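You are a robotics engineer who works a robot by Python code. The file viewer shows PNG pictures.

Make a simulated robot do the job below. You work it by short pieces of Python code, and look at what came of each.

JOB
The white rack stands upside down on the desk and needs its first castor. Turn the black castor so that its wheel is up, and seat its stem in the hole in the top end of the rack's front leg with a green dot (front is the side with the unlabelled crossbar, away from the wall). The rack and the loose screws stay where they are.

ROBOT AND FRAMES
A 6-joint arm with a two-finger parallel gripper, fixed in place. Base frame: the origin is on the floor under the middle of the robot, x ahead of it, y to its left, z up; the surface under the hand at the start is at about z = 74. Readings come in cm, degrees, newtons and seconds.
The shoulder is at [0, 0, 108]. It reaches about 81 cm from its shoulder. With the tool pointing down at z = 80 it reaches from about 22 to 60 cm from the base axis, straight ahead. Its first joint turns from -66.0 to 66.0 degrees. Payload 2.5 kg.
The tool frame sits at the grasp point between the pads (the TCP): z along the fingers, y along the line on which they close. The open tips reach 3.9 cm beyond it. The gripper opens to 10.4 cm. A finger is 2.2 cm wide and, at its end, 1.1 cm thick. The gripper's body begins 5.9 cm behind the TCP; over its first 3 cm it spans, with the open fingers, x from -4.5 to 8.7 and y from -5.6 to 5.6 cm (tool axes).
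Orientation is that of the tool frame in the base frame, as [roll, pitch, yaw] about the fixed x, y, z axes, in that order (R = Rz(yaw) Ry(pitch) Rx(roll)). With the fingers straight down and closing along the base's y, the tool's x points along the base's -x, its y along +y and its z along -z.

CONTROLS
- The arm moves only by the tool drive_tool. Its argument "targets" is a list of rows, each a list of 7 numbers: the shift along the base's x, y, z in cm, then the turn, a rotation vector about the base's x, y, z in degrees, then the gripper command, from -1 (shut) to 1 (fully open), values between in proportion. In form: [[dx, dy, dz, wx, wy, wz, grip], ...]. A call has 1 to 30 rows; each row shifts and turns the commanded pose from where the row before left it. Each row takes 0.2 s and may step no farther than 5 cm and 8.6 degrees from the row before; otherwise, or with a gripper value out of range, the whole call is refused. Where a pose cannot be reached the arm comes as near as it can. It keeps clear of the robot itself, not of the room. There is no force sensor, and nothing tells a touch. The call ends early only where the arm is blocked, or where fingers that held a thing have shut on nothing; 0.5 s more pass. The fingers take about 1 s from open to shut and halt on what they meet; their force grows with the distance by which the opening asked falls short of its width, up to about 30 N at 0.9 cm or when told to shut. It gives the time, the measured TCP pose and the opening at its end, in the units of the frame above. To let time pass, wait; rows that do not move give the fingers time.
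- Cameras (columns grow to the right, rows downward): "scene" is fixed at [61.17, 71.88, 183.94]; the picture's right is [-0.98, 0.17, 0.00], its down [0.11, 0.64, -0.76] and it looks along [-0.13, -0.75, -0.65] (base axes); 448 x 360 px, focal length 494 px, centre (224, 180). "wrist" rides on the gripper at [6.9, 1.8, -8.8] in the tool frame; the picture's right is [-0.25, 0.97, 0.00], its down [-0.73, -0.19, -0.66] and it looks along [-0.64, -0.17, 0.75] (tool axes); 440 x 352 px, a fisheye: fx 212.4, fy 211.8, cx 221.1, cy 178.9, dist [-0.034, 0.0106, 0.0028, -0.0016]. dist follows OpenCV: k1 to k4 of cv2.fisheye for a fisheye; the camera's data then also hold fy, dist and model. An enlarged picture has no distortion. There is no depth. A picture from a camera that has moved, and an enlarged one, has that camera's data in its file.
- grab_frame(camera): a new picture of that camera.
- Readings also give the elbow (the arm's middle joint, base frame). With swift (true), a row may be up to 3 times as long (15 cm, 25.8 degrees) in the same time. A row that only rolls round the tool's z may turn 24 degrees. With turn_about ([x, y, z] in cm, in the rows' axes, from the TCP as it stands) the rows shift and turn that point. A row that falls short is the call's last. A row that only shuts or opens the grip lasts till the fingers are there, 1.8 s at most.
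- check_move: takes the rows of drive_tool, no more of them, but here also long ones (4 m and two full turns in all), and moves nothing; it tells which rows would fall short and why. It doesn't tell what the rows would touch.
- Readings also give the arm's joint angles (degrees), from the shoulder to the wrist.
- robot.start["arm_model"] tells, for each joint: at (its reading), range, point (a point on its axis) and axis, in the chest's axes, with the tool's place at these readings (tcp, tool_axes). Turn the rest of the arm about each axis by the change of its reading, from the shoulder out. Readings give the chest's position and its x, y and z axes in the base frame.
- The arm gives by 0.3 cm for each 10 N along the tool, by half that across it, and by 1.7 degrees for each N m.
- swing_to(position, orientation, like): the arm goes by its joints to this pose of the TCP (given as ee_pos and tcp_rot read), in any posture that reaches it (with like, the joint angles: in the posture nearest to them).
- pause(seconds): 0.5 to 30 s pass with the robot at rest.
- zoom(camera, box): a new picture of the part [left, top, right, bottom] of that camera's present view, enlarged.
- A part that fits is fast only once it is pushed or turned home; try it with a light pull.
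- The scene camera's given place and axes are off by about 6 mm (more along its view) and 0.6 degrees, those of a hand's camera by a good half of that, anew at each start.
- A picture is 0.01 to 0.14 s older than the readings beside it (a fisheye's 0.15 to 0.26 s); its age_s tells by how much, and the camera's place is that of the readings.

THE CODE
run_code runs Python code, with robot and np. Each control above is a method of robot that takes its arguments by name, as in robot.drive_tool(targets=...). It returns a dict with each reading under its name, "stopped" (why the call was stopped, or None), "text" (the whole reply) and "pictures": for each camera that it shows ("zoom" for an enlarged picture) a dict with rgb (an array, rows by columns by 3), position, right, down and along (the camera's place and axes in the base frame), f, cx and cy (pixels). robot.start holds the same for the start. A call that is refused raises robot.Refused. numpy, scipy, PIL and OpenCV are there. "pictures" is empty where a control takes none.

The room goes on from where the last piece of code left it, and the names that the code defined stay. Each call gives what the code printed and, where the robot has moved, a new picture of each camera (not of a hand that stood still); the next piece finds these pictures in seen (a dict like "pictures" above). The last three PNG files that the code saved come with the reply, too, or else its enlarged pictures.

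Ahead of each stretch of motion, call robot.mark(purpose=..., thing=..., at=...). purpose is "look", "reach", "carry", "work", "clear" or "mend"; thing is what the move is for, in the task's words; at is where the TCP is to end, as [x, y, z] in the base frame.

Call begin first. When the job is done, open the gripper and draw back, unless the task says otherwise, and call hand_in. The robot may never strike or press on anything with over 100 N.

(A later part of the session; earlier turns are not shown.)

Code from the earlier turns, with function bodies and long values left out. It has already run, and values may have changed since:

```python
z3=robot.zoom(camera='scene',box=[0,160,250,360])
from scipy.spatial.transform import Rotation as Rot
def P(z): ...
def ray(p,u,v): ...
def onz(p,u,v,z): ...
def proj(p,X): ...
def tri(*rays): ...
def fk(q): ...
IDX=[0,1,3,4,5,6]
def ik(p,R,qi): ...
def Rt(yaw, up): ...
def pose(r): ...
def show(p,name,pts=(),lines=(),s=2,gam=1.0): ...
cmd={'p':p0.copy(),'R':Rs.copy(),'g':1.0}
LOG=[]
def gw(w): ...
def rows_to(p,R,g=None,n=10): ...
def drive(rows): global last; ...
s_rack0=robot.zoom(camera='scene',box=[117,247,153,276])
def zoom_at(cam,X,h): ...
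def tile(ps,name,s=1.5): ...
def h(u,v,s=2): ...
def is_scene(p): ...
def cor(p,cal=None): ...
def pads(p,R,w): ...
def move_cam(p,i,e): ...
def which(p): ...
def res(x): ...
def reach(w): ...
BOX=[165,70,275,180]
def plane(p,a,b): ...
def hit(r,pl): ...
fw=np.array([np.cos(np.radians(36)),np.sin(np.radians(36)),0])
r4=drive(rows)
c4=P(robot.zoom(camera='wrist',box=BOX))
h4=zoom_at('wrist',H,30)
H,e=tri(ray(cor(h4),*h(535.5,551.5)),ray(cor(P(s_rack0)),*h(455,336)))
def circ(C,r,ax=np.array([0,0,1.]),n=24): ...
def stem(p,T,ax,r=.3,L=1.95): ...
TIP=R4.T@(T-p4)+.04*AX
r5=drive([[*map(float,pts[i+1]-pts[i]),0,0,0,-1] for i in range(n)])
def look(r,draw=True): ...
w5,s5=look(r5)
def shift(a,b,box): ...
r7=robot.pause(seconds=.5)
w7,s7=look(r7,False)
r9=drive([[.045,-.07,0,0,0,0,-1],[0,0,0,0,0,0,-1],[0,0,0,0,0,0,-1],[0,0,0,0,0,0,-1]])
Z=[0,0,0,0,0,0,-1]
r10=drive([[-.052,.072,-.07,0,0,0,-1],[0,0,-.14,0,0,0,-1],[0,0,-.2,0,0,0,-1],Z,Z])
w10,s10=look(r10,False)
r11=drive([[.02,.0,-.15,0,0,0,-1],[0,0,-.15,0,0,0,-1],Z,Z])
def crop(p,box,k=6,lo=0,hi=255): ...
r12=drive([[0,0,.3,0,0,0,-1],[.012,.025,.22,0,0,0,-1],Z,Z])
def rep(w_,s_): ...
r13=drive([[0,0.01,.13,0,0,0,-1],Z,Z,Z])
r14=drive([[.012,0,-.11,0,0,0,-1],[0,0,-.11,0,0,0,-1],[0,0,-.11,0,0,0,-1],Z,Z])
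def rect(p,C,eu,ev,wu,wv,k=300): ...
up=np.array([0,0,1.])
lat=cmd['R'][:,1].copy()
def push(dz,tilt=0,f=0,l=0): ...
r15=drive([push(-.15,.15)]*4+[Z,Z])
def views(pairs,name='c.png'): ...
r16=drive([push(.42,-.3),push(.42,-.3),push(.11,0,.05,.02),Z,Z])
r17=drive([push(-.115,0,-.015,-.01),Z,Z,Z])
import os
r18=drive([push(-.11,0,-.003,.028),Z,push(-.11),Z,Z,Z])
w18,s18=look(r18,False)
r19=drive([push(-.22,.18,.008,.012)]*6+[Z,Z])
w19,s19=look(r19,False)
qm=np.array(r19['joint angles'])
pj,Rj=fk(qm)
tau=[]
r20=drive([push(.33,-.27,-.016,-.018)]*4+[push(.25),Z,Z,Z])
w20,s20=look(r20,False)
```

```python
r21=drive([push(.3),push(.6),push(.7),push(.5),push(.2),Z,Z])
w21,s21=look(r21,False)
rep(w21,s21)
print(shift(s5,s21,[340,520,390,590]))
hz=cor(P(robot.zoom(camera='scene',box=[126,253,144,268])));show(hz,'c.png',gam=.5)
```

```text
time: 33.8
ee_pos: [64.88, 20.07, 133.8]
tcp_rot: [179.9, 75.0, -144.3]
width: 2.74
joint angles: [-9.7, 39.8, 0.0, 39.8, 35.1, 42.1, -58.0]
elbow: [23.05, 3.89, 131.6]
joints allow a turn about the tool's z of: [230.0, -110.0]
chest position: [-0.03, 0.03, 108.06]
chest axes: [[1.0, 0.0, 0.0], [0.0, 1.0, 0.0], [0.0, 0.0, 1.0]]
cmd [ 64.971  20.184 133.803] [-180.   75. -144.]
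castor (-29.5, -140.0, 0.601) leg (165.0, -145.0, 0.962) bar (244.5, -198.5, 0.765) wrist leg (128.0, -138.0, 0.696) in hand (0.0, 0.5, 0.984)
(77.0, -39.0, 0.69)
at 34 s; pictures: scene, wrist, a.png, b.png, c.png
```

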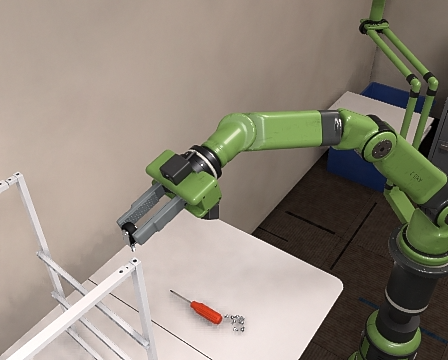

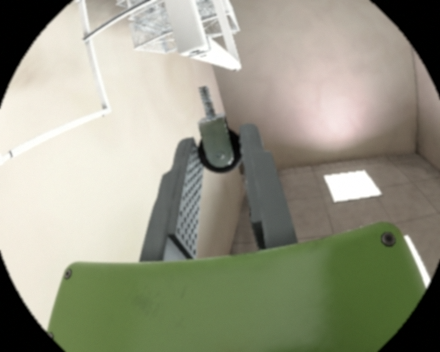

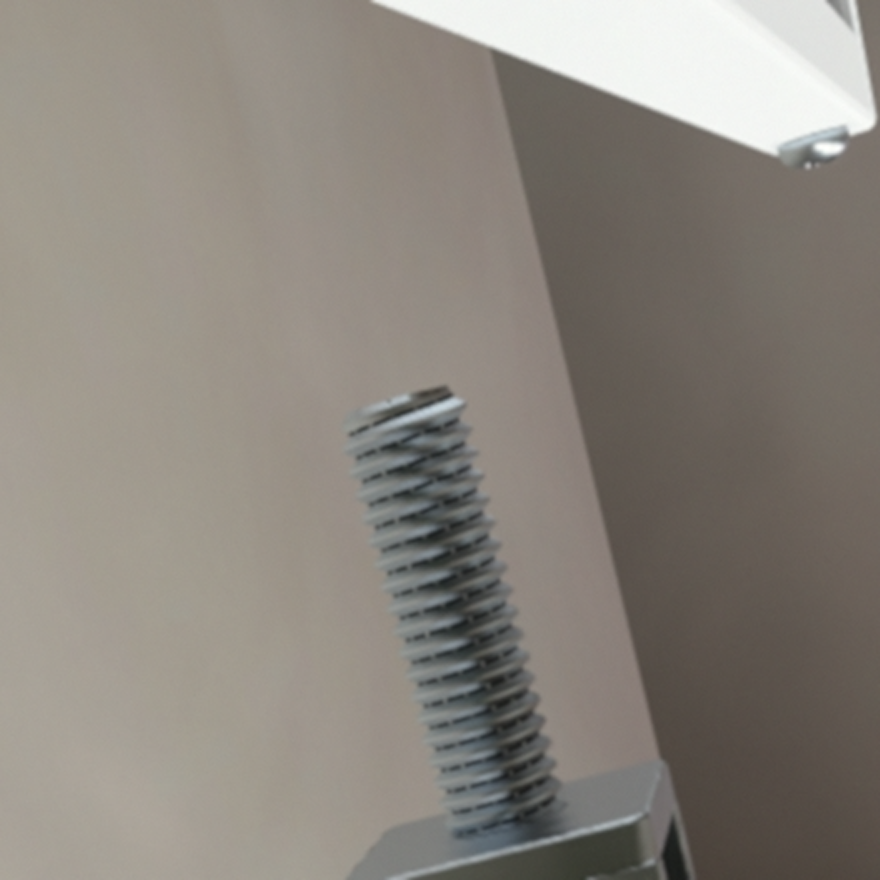

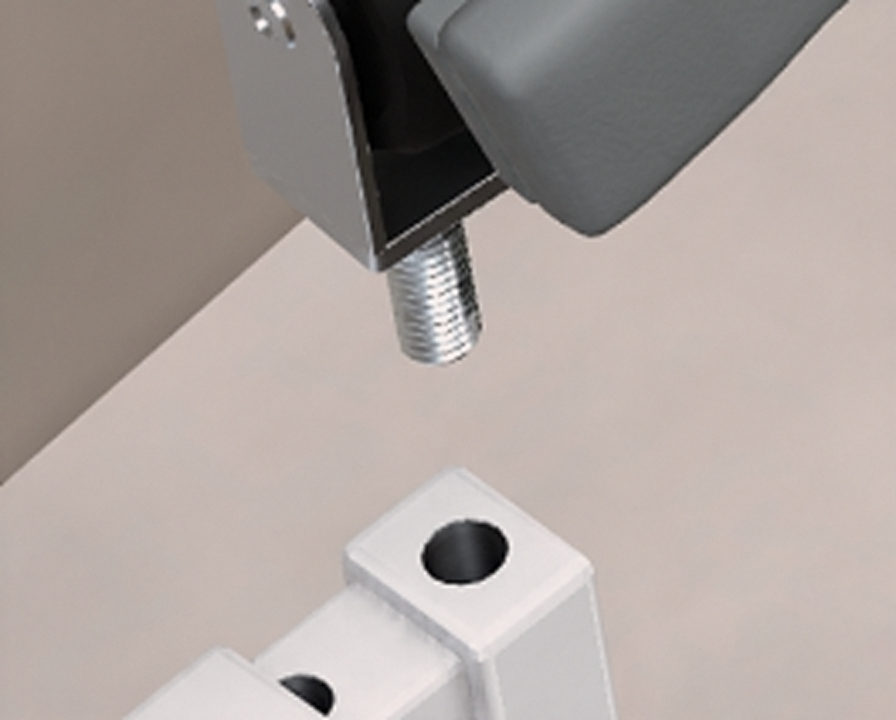

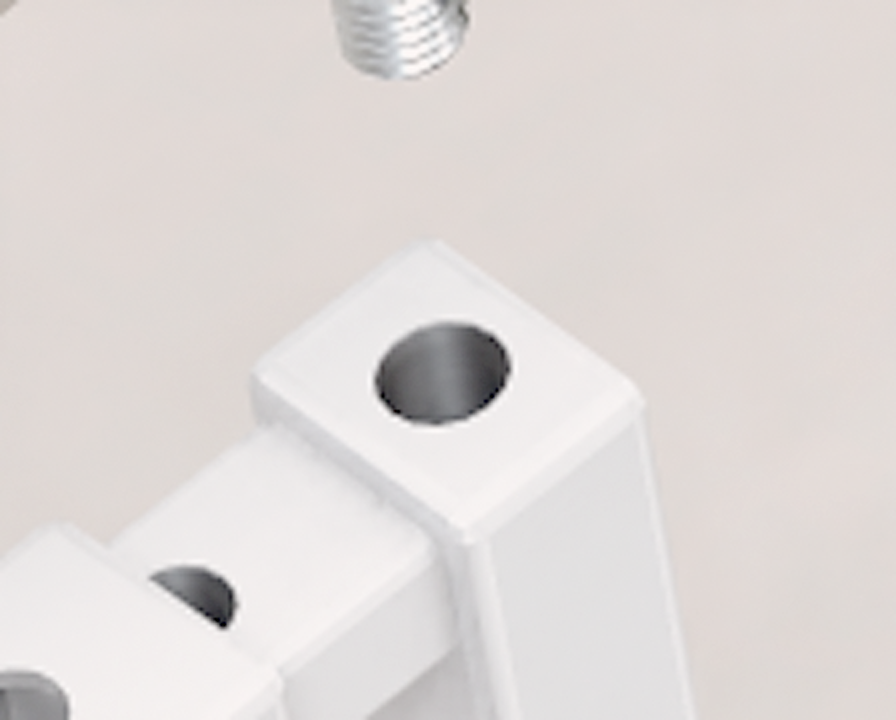

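```python
r22=drive([push(-.3,0,.04,-.035),push(-.6),push(-.6),push(-.4),push(-.15),Z,Z])
w22,s22=look(r22,False)
views([(w20,s20),(w22,s22)])
```

```text
time: 35.7
ee_pos: [64.99, 20.03, 131.82]
tcp_rot: [180.0, 75.0, -144.3]
width: 2.74
joint angles: [-9.6, 38.8, 0.0, 46.2, 42.3, 37.9, -64.2]
elbow: [22.43, 3.66, 131.85]
joints allow a turn about the tool's z of: [230.0, -100.0]
chest position: [-0.03, 0.03, 108.06]
chest axes: [[1.0, 0.0, 0.0], [0.0, 1.0, 0.0], [0.0, 0.0, 1.0]]
cmd [ 65.024  20.18  131.753] [-180.   75. -144.]
at 36 s; pictures: scene, wrist, a.png, b.png, c.png
```

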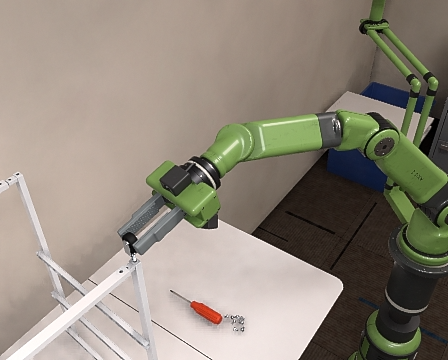

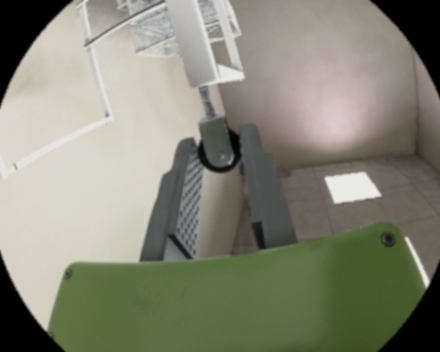

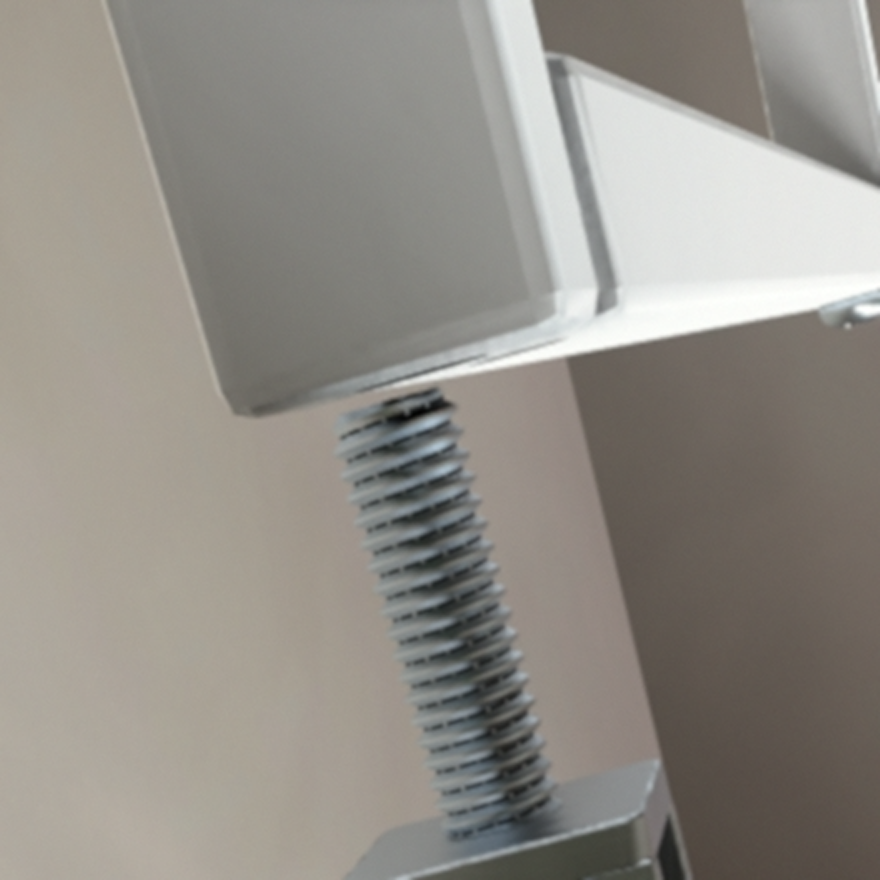

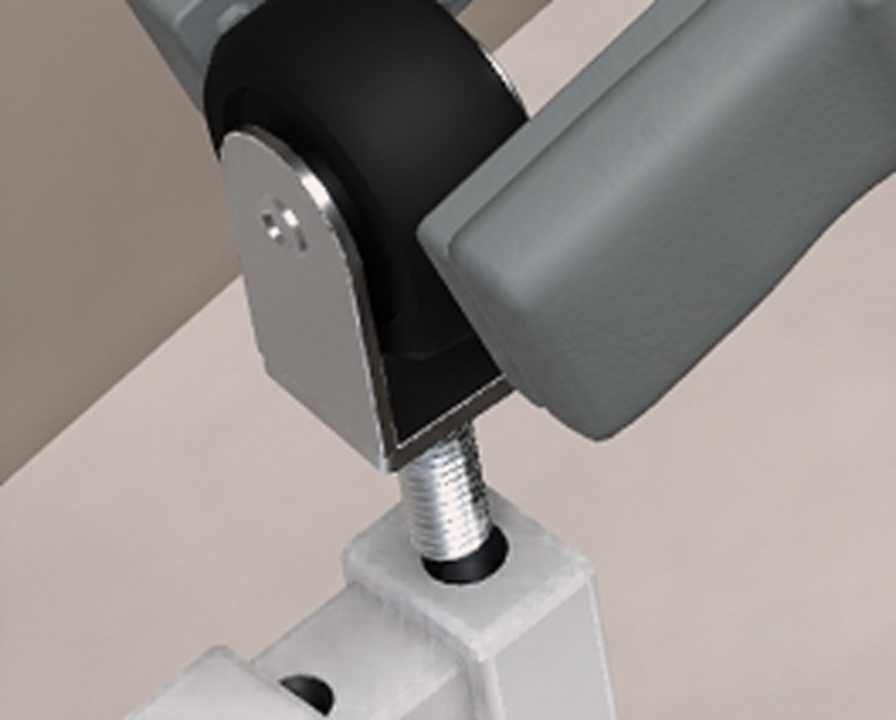

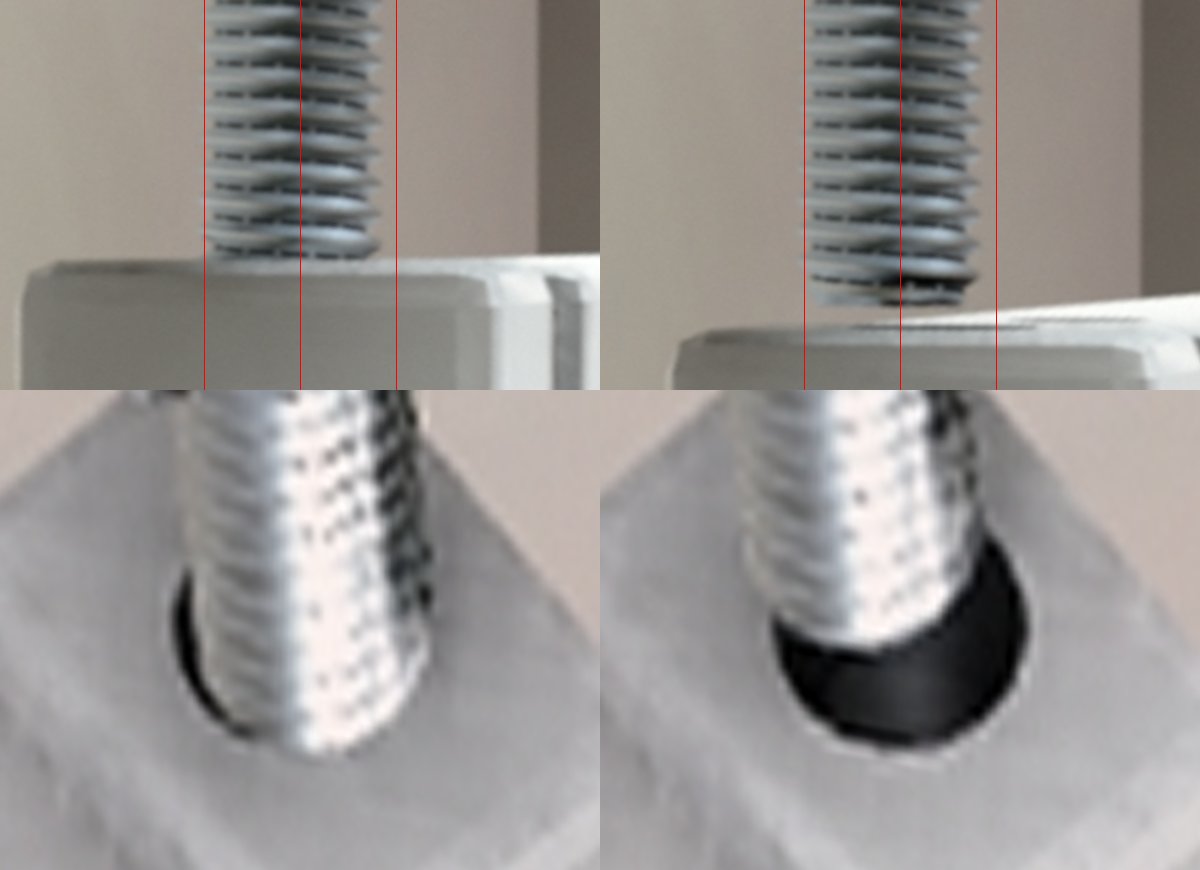

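```python
r23=drive([[-.08,.155,-.04,0,0,0,-1],Z,push(-.11),Z,Z,Z])
w23,s23=look(r23,False)
views([(w22,s22),(w23,s23)]);rep(w23,s23)
for f in('a.png','b.png'):os.remove(f)
```

```text
time: 37.1
ee_pos: [64.96, 20.3, 131.48]
tcp_rot: [-179.9, 75.3, -144.1]
width: 2.74
joint angles: [-10.0, 38.4, 0.0, 47.4, 43.3, 37.0, -64.8]
elbow: [22.42, 3.72, 132.13]
joints allow a turn about the tool's z of: [230.0, -100.0]
chest position: [-0.03, 0.03, 108.06]
chest axes: [[1.0, 0.0, 0.0], [0.0, 1.0, 0.0], [0.0, 0.0, 1.0]]
cmd [ 64.944  20.335 131.603] [-180.   75. -144.]
castor (-7.5, 19.5, 0.995) leg (210.5, -545.5, 0.773) bar (66.5, -511.0, 0.706) wrist leg (-45.0, -38.5, 0.994) in hand (-2.5, 1.0, 0.996)
at 37 s; pictures: scene, wrist, c.png
```

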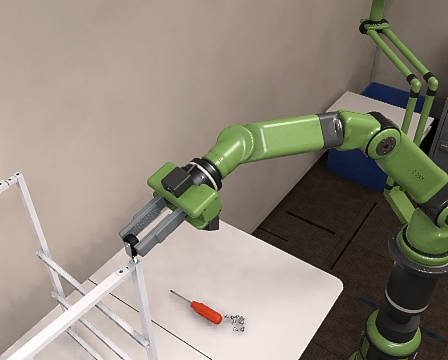

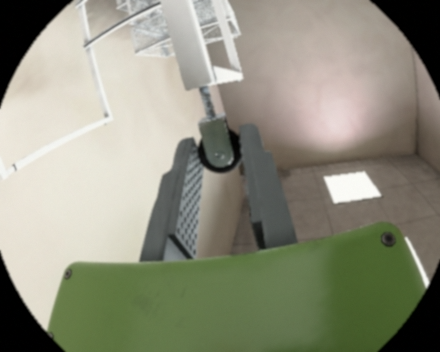

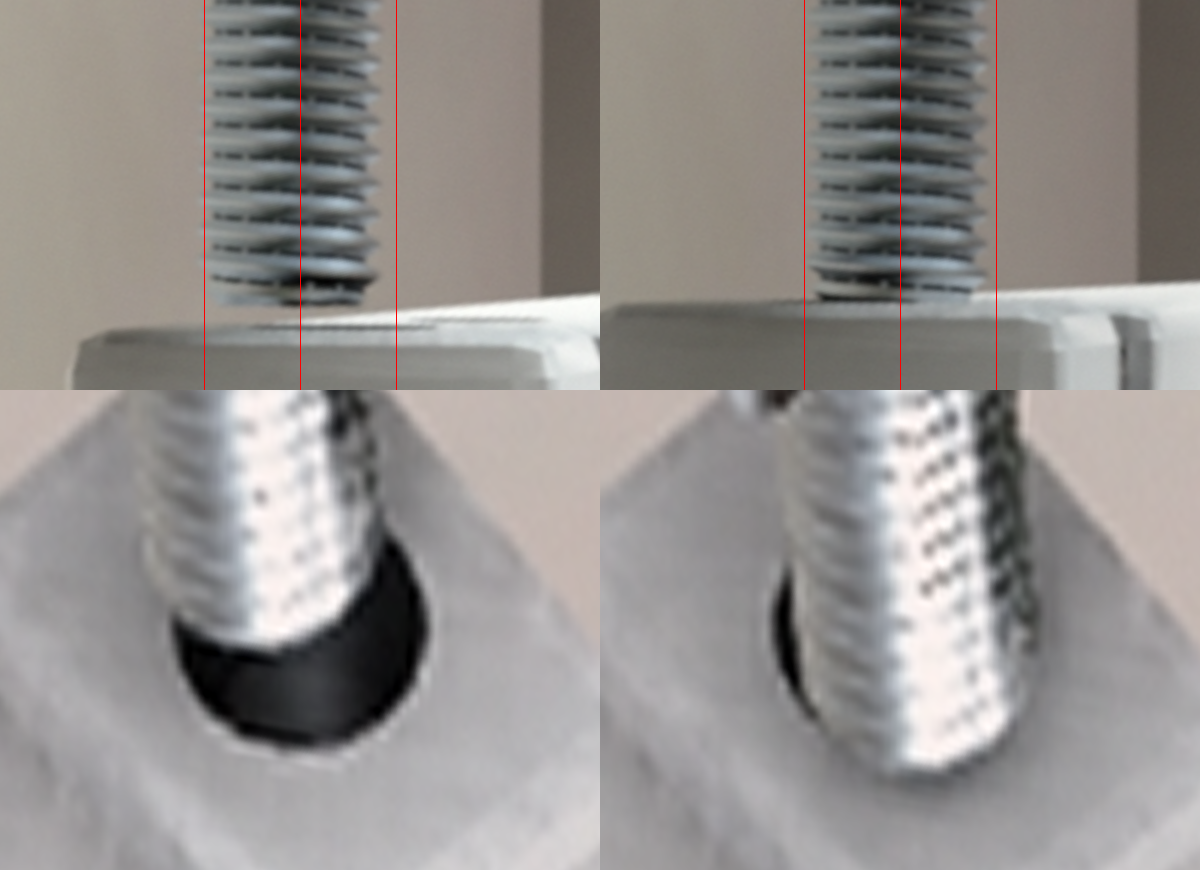

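```python
r24=drive([[.045,-.11,.04,0,0,0,-1],Z,Z,Z,Z])
w24,s24=look(r24,False)
views([(w23,s23),(w24,s24)]);rep(w24,s24)
for f in('a.png','b.png'):os.remove(f)
```

```text
time: 38.3
ee_pos: [65.0, 20.16, 131.54]
tcp_rot: [-180.0, 75.0, -144.3]
width: 2.74
joint angles: [-9.8, 38.6, 0.0, 46.9, 42.7, 37.5, -64.4]
elbow: [22.31, 3.8, 131.93]
joints allow a turn about the tool's z of: [230.0, -100.0]
chest position: [-0.03, 0.03, 108.06]
chest axes: [[1.0, 0.0, 0.0], [0.0, 1.0, 0.0], [0.0, 0.0, 1.0]]
cmd [ 64.989  20.225 131.643] [-180.   75. -144.]
castor (-19.5, 10.0, 0.994) leg (197.5, -555.0, 0.773) bar (4.5, -5.0, 0.71) wrist leg (-16.0, -45.0, 0.993) in hand (13.0, -1.5, 0.932)
at 38 s; pictures: scene, wrist, c.png
```

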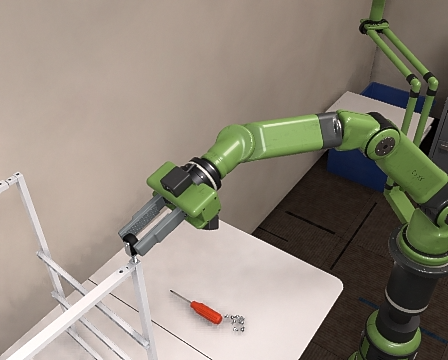

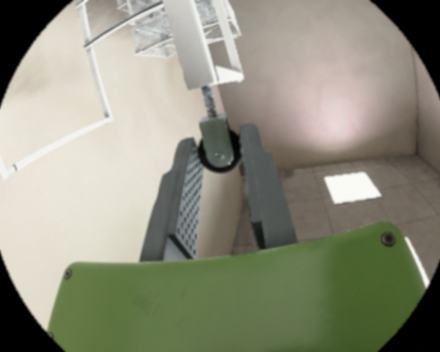

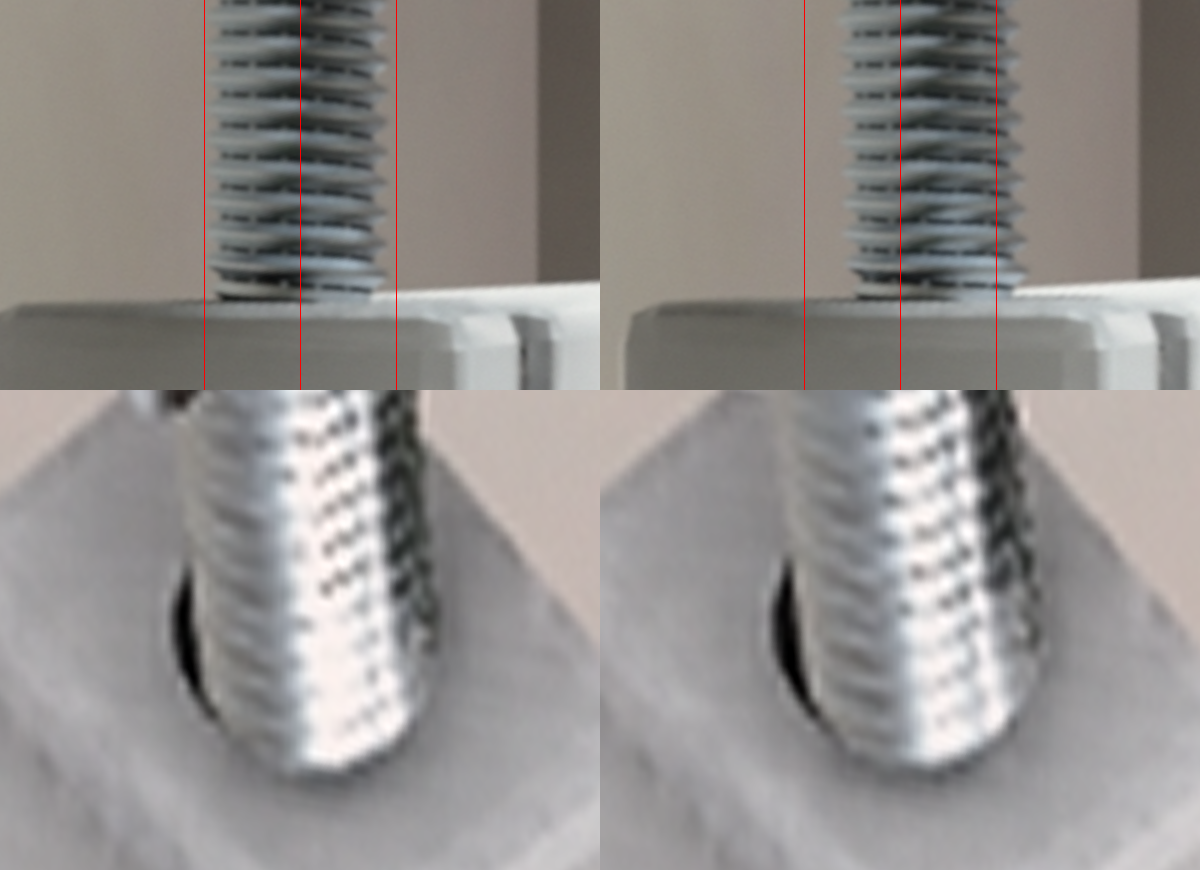

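```python
r25=drive([push(.13),Z,Z,Z,Z])
w25,s25=look(r25,False)
views([(w24,s24),(w25,s25)]);rep(w25,s25)
for f in('a.png','b.png'):os.remove(f)
```

```text
time: 39.4
ee_pos: [65.11, 20.27, 131.74]
tcp_rot: [-180.0, 75.0, -144.3]
width: 2.74
joint angles: [-9.8, 38.7, 0.0, 46.5, 42.2, 37.7, -64.0]
elbow: [22.31, 3.8, 131.93]
joints allow a turn about the tool's z of: [230.0, -110.0]
chest position: [-0.03, 0.03, 108.06]
chest axes: [[1.0, 0.0, 0.0], [0.0, 1.0, 0.0], [0.0, 0.0, 1.0]]
cmd [ 64.989  20.225 131.773] [-180.   75. -144.]
castor (-21.0, -1.5, 0.994) leg (196.0, -567.0, 0.773) bar (4.5, -5.5, 0.774) wrist leg (-26.0, -72.5, 0.984) in hand (-5.5, 1.5, 0.988)
at 40 s; pictures: scene, wrist, c.png
```

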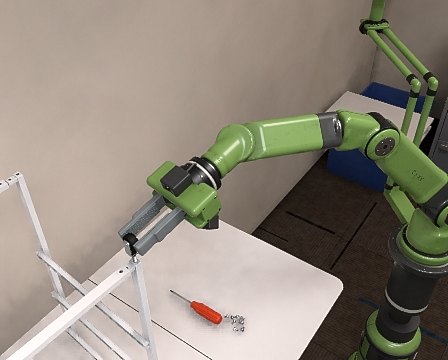

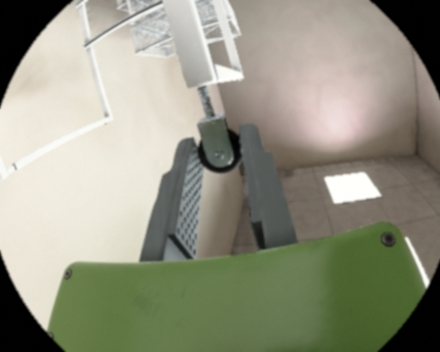

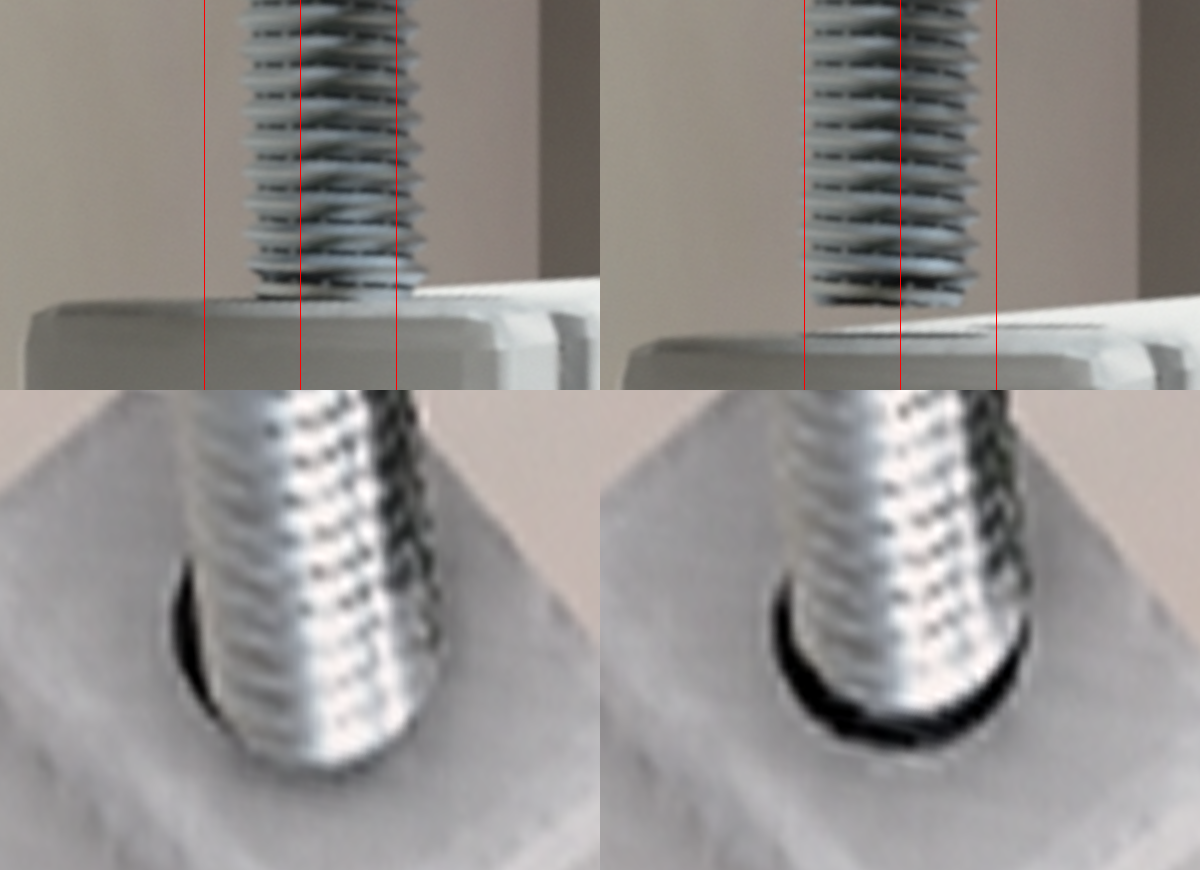

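```python
def rep(w_,s_):
    print('castor',shift(s7,s_,[260,140,580,380]),'leg',shift(s20,s_,[330,525,385,600]),'bar',shift(s20,s_,[170,635,250,700]),'wrist leg',shift(w10,w_,[180,400,330,510]),'in hand',shift(w7,w_,[380,700,690,860]))
rep(w25,s25)
r26=drive([push(-.11,0,.03,0),push(-.11),push(-.11),push(-.11),push(-.11),push(-.11),Z,Z])
w26,s26=look(r26,False)
views([(w25,s25),(w26,s26)]);rep(w26,s26)
for f in('a.png','b.png'):os.remove(f)
```

```text
castor (-21.0, -1.5, 0.994) leg (0.0, 0.0, 0.975) bar (0.0, 0.0, 0.958) wrist leg (-26.0, -72.5, 0.984) in hand (-5.5, 1.5, 0.988)
time: 42.8
ee_pos: [65.04, 20.24, 131.43]
tcp_rot: [-179.7, 75.5, -143.9]
width: 2.74
joint angles: [-9.8, 38.1, 0.0, 48.6, 45.1, 36.4, -66.5]
elbow: [22.2, 3.83, 132.3]
joints allow a turn about the tool's z of: [240.0, -100.0]
chest position: [-0.04, 0.03, 108.06]
chest axes: [[1.0, 0.0, 0.0001], [0.0, 1.0, 0.0], [-0.0001, 0.0, 1.0]]
cmd [ 65.013  20.242 131.113] [-180.   75. -144.]
castor (-1.5, 21.5, 0.993) leg (2.5, -2.0, 0.956) bar (2.0, -1.5, 0.956) wrist leg (-5.5, 3.0, 0.997) in hand (-2.5, 0.5, 0.995)
at 43 s; pictures: scene, wrist, c.png
```

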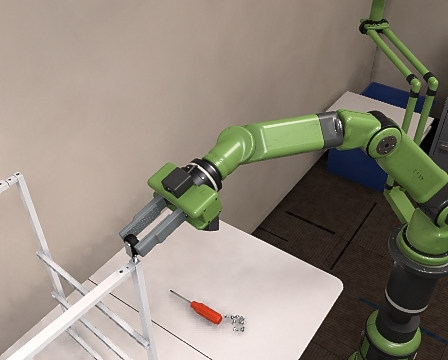

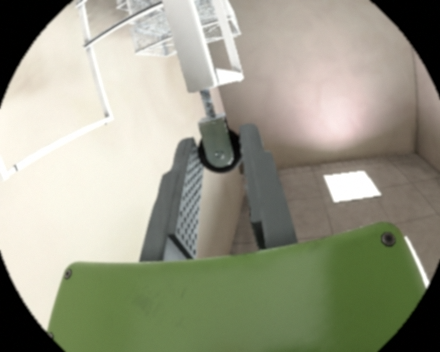

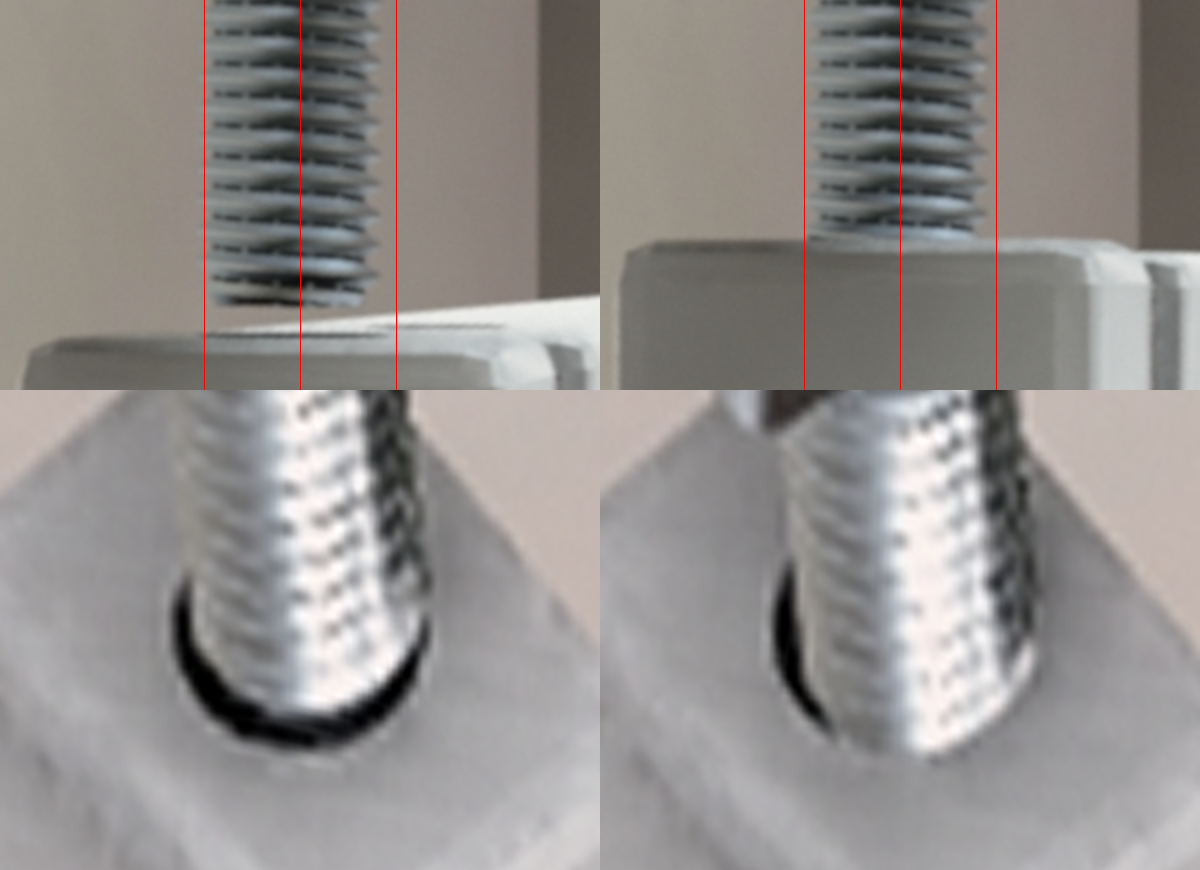

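```python
def twist(angs,dz=None,extra=None,nz=2):
    global last,fw,lat
    v=cmd['R']@TIP
    rows=[[0,0,0,0,0,float(a),cmd['g']] for a in angs]+[[0,0,0,0,0,0,cmd['g']] for _ in range(nz)]
    if extra is not None:
        for w in rows[:len(angs)]: w[:3]=[float(x)/len(angs) for x in extra]
    r=robot.drive_tool(targets=rows,turn_about=[float(x) for x in v])
    c=cmd['p']+v+(0 if extra is None else np.array(extra))
    cmd['R']=Rot.from_euler('z',sum(angs),degrees=True).as_matrix()@cmd['R'];cmd['p']=c-cmd['R']@TIP
    lat=cmd['R'][:,1].copy();fw=np.cross(lat,up)
    last=r;LOG.append(r);print(r['text']);print('cmd',cmd['p'],Rot.from_matrix(cmd['R']).as_euler('xyz',degrees=True))
    return r
r27=twist([-1,-2,-2.5,-2.5,-2.5,-2.5,-2.5,-2.5,-2.5,-2.5,-2,-1],extra=.06*fw+.05*up)
w27,s27=look(r27,False)
views([(w26,s26),(w27,s27)]);rep(w27,s27)
```

```text
time: 45.7
ee_pos: [64.75, 21.02, 131.43]
tcp_rot: [-180.0, 75.2, -169.9]
width: 2.74
joint angles: [-21.2, 35.1, 0.0, 53.8, -39.8, 22.2, 29.9]
elbow: [19.59, 7.6, 133.59]
joints allow a turn about the tool's z of: [140.0, -200.0]
chest position: [-0.04, 0.03, 108.06]
chest axes: [[1.0, 0.0, 0.0001], [0.0, 1.0, 0.0], [-0.0001, 0.0, 1.0]]
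cmd [ 64.748  21.119 131.163] [-180.   75. -170.]
castor (-79.0, 93.5, 0.711) leg (-11.0, 9.0, 0.908) bar (178.0, -17.5, 0.684) wrist leg (11.5, -14.0, 0.97) in hand (10.0, -8.0, 0.779)
at 46 s; pictures: scene, wrist, a.png, b.png, c.png
```

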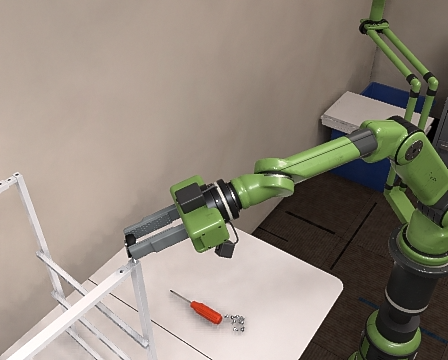

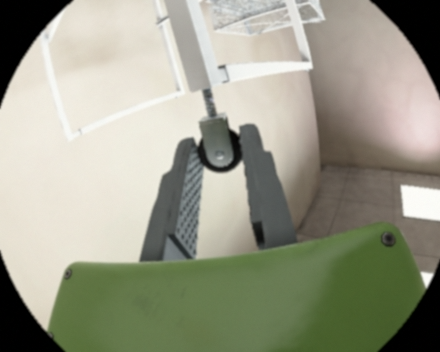

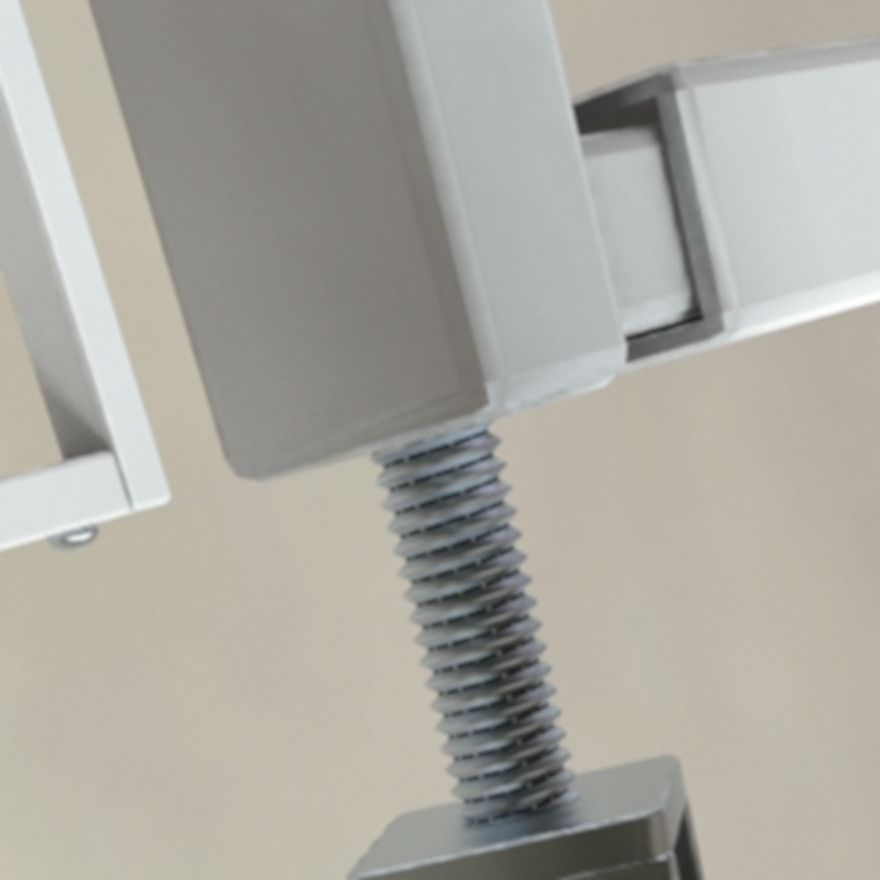

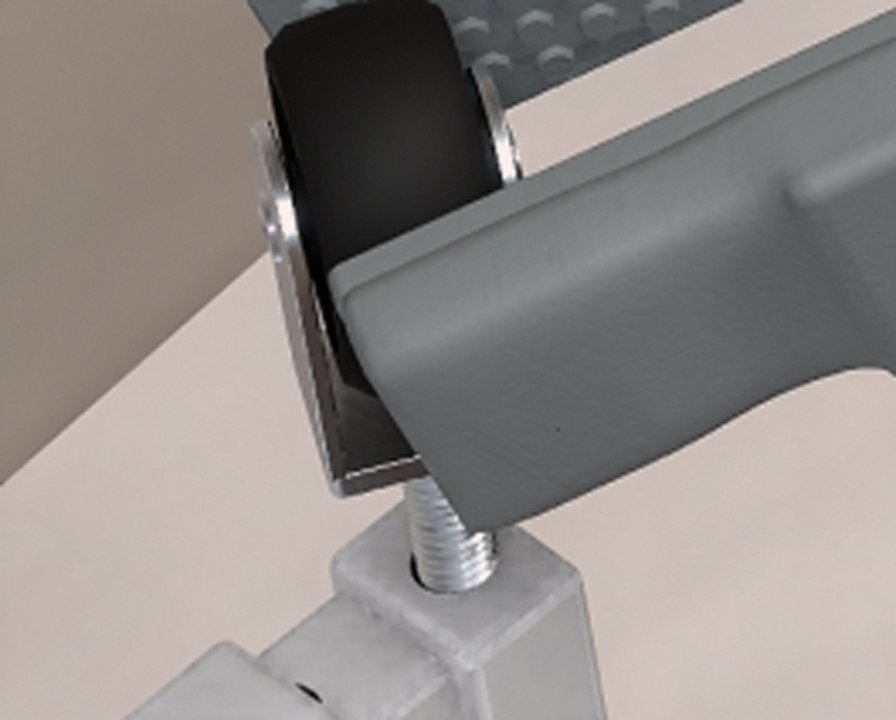

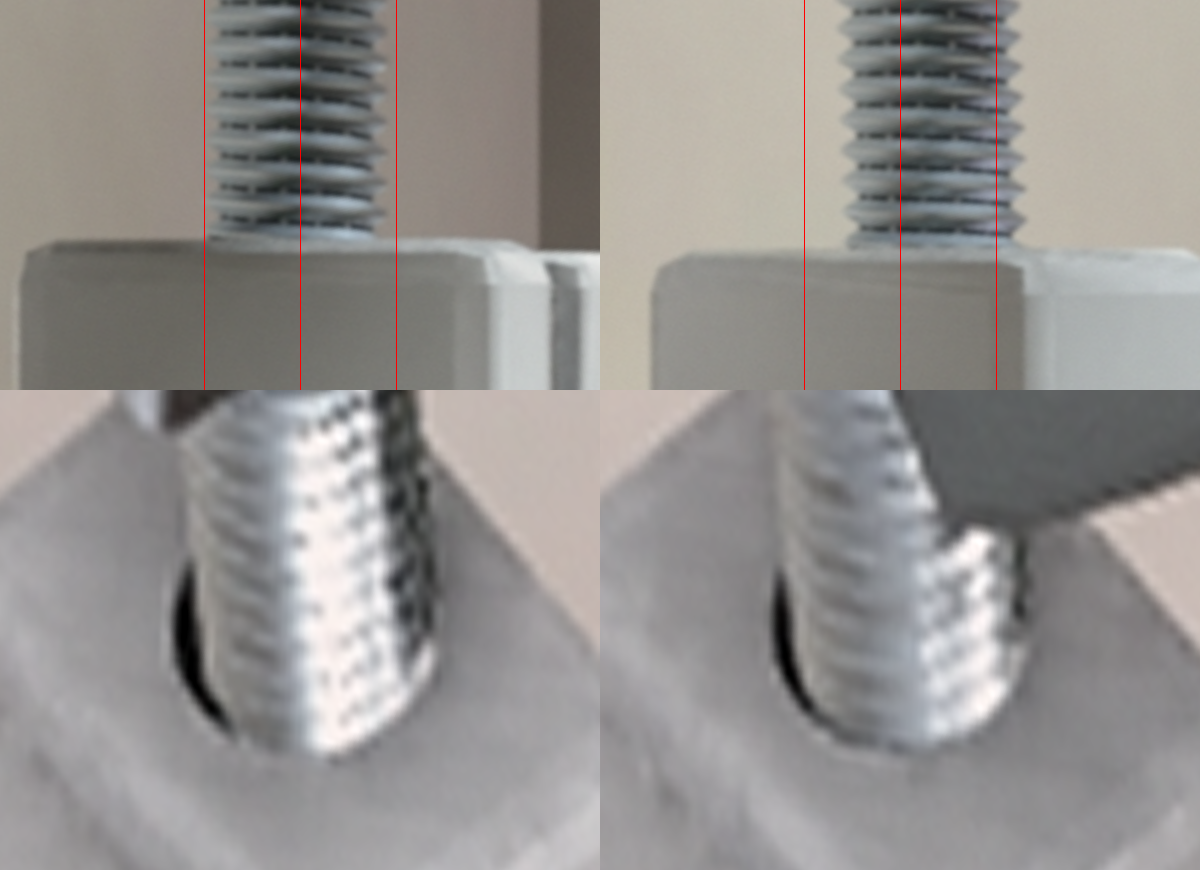

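```python
c27=P(robot.zoom(camera='wrist',box=BOX))
tile([c4,c27],'a.png',2)
sr=P(robot.zoom(camera='scene',box=[0,160,250,360]));tile([P(z3),sr],'b.png',2)
sr2=P(robot.zoom(camera='scene',box=[100,220,175,280]));show(sr2,'c.png')
```

```text
[(880, 880, 3), (880, 880, 3)]
[(720, 896, 3), (720, 896, 3)]
at 46 s; pictures: a.png, b.png, c.png
```

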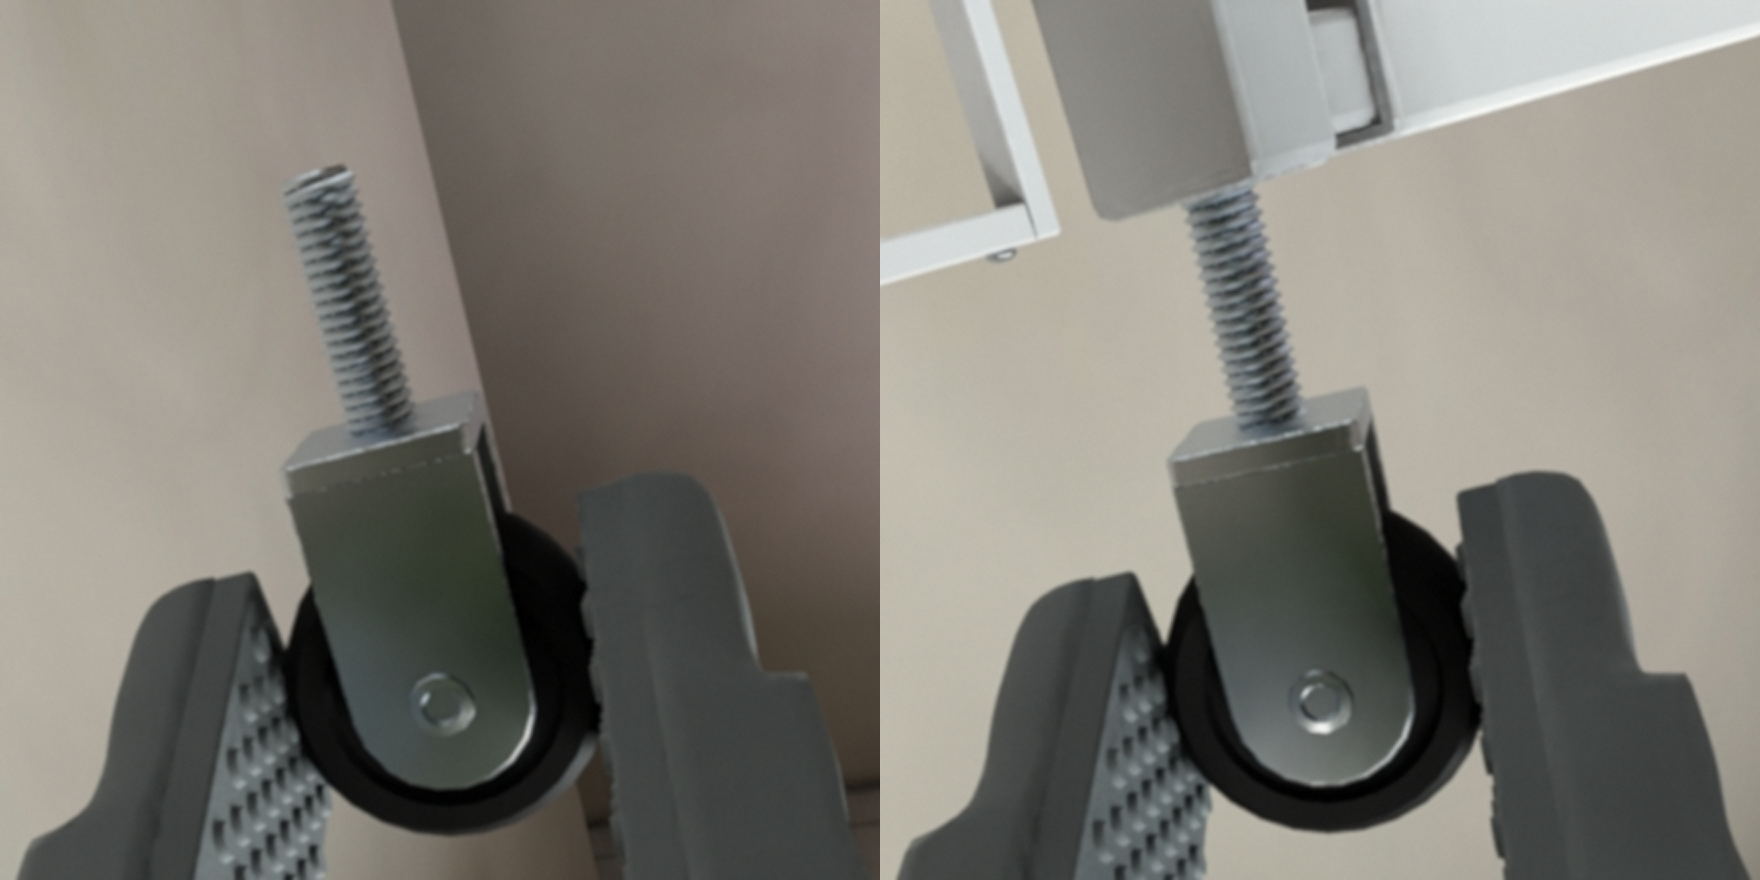

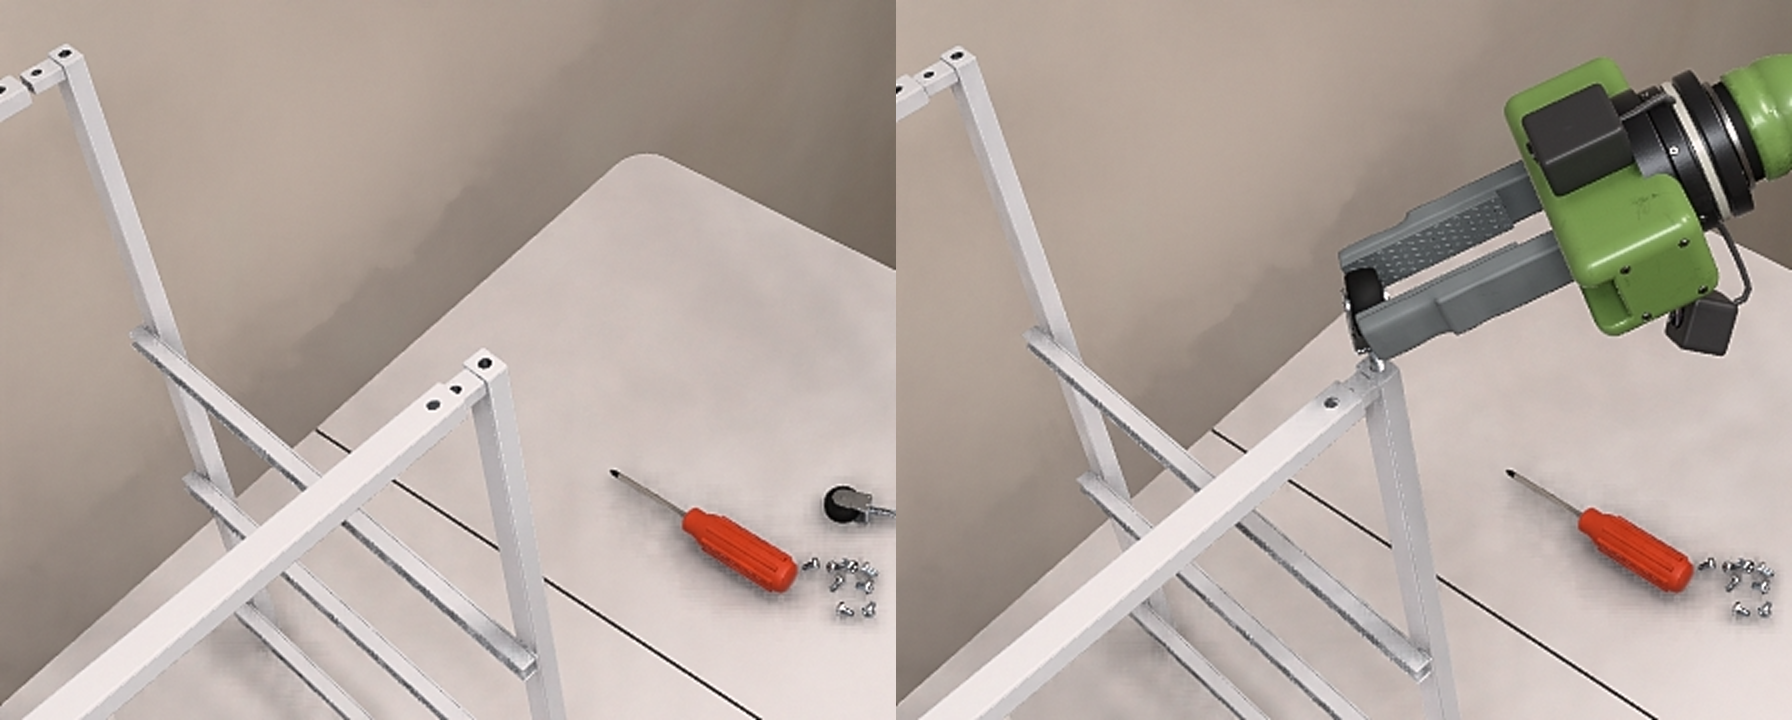

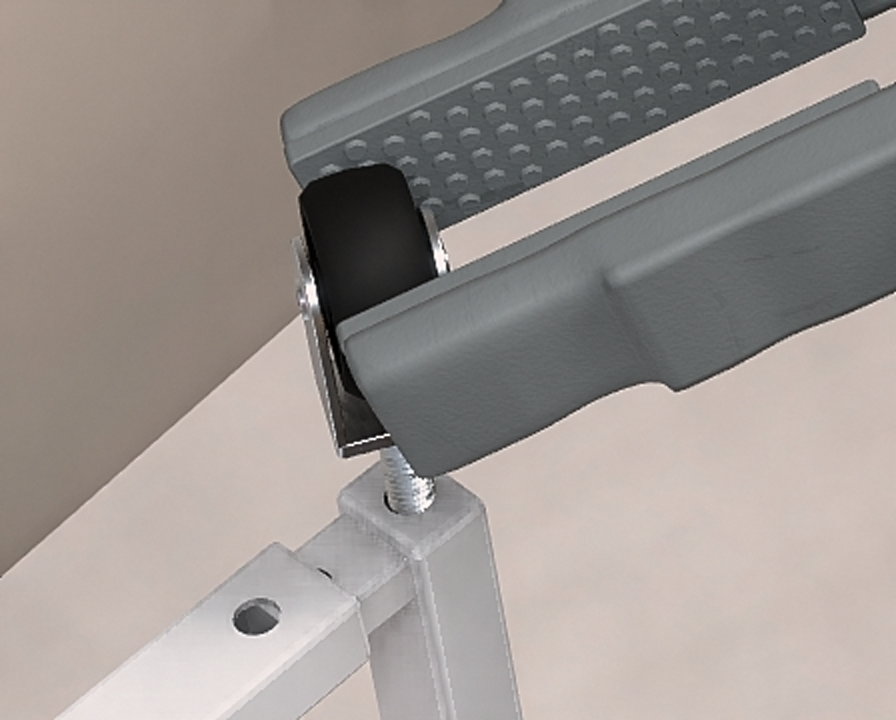

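```python
r28=drive([push(.22,0,0,.05),push(.2,0,0,.03),Z,Z,Z])
w28,s28=look(r28,False)
views([(w27,s27),(w28,s28)])
def rep2(w_,s_,wa,sa):
    print('hand',shift(sa,s_,[270,100,560,380]),'leg',shift(sa,s_,[320,535,375,610]),'bar',shift(sa,s_,[180,630,260,700]),'wrist leg',shift(wa,w_,[200,400,350,500]),'in hand',shift(wa,w_,[380,700,700,860]))
rep2(w28,s28,w27,s27)
```

```text
time: 46.8
ee_pos: [64.73, 20.9, 131.39]
tcp_rot: [179.8, 75.0, -170.1]
width: 2.74
joint angles: [-21.3, 35.3, 0.0, 53.0, -38.8, 23.3, 28.4]
elbow: [20.03, 7.77, 133.24]
joints allow a turn about the tool's z of: [140.0, -200.0]
chest position: [-0.03, 0.03, 108.06]
chest axes: [[1.0, 0.0, 0.0], [0.0, 1.0, 0.0], [0.0, 0.0, 1.0]]
cmd [ 64.734  21.197 131.583] [-180.   75. -170.]
hand (0.5, 5.5, 0.994) leg (0.0, 0.0, 0.991) bar (0.5, -0.5, 0.987) wrist leg (-29.5, -5.0, 0.996) in hand (-14.0, 2.5, 0.98)
at 47 s; pictures: scene, wrist, a.png, b.png, c.png
```

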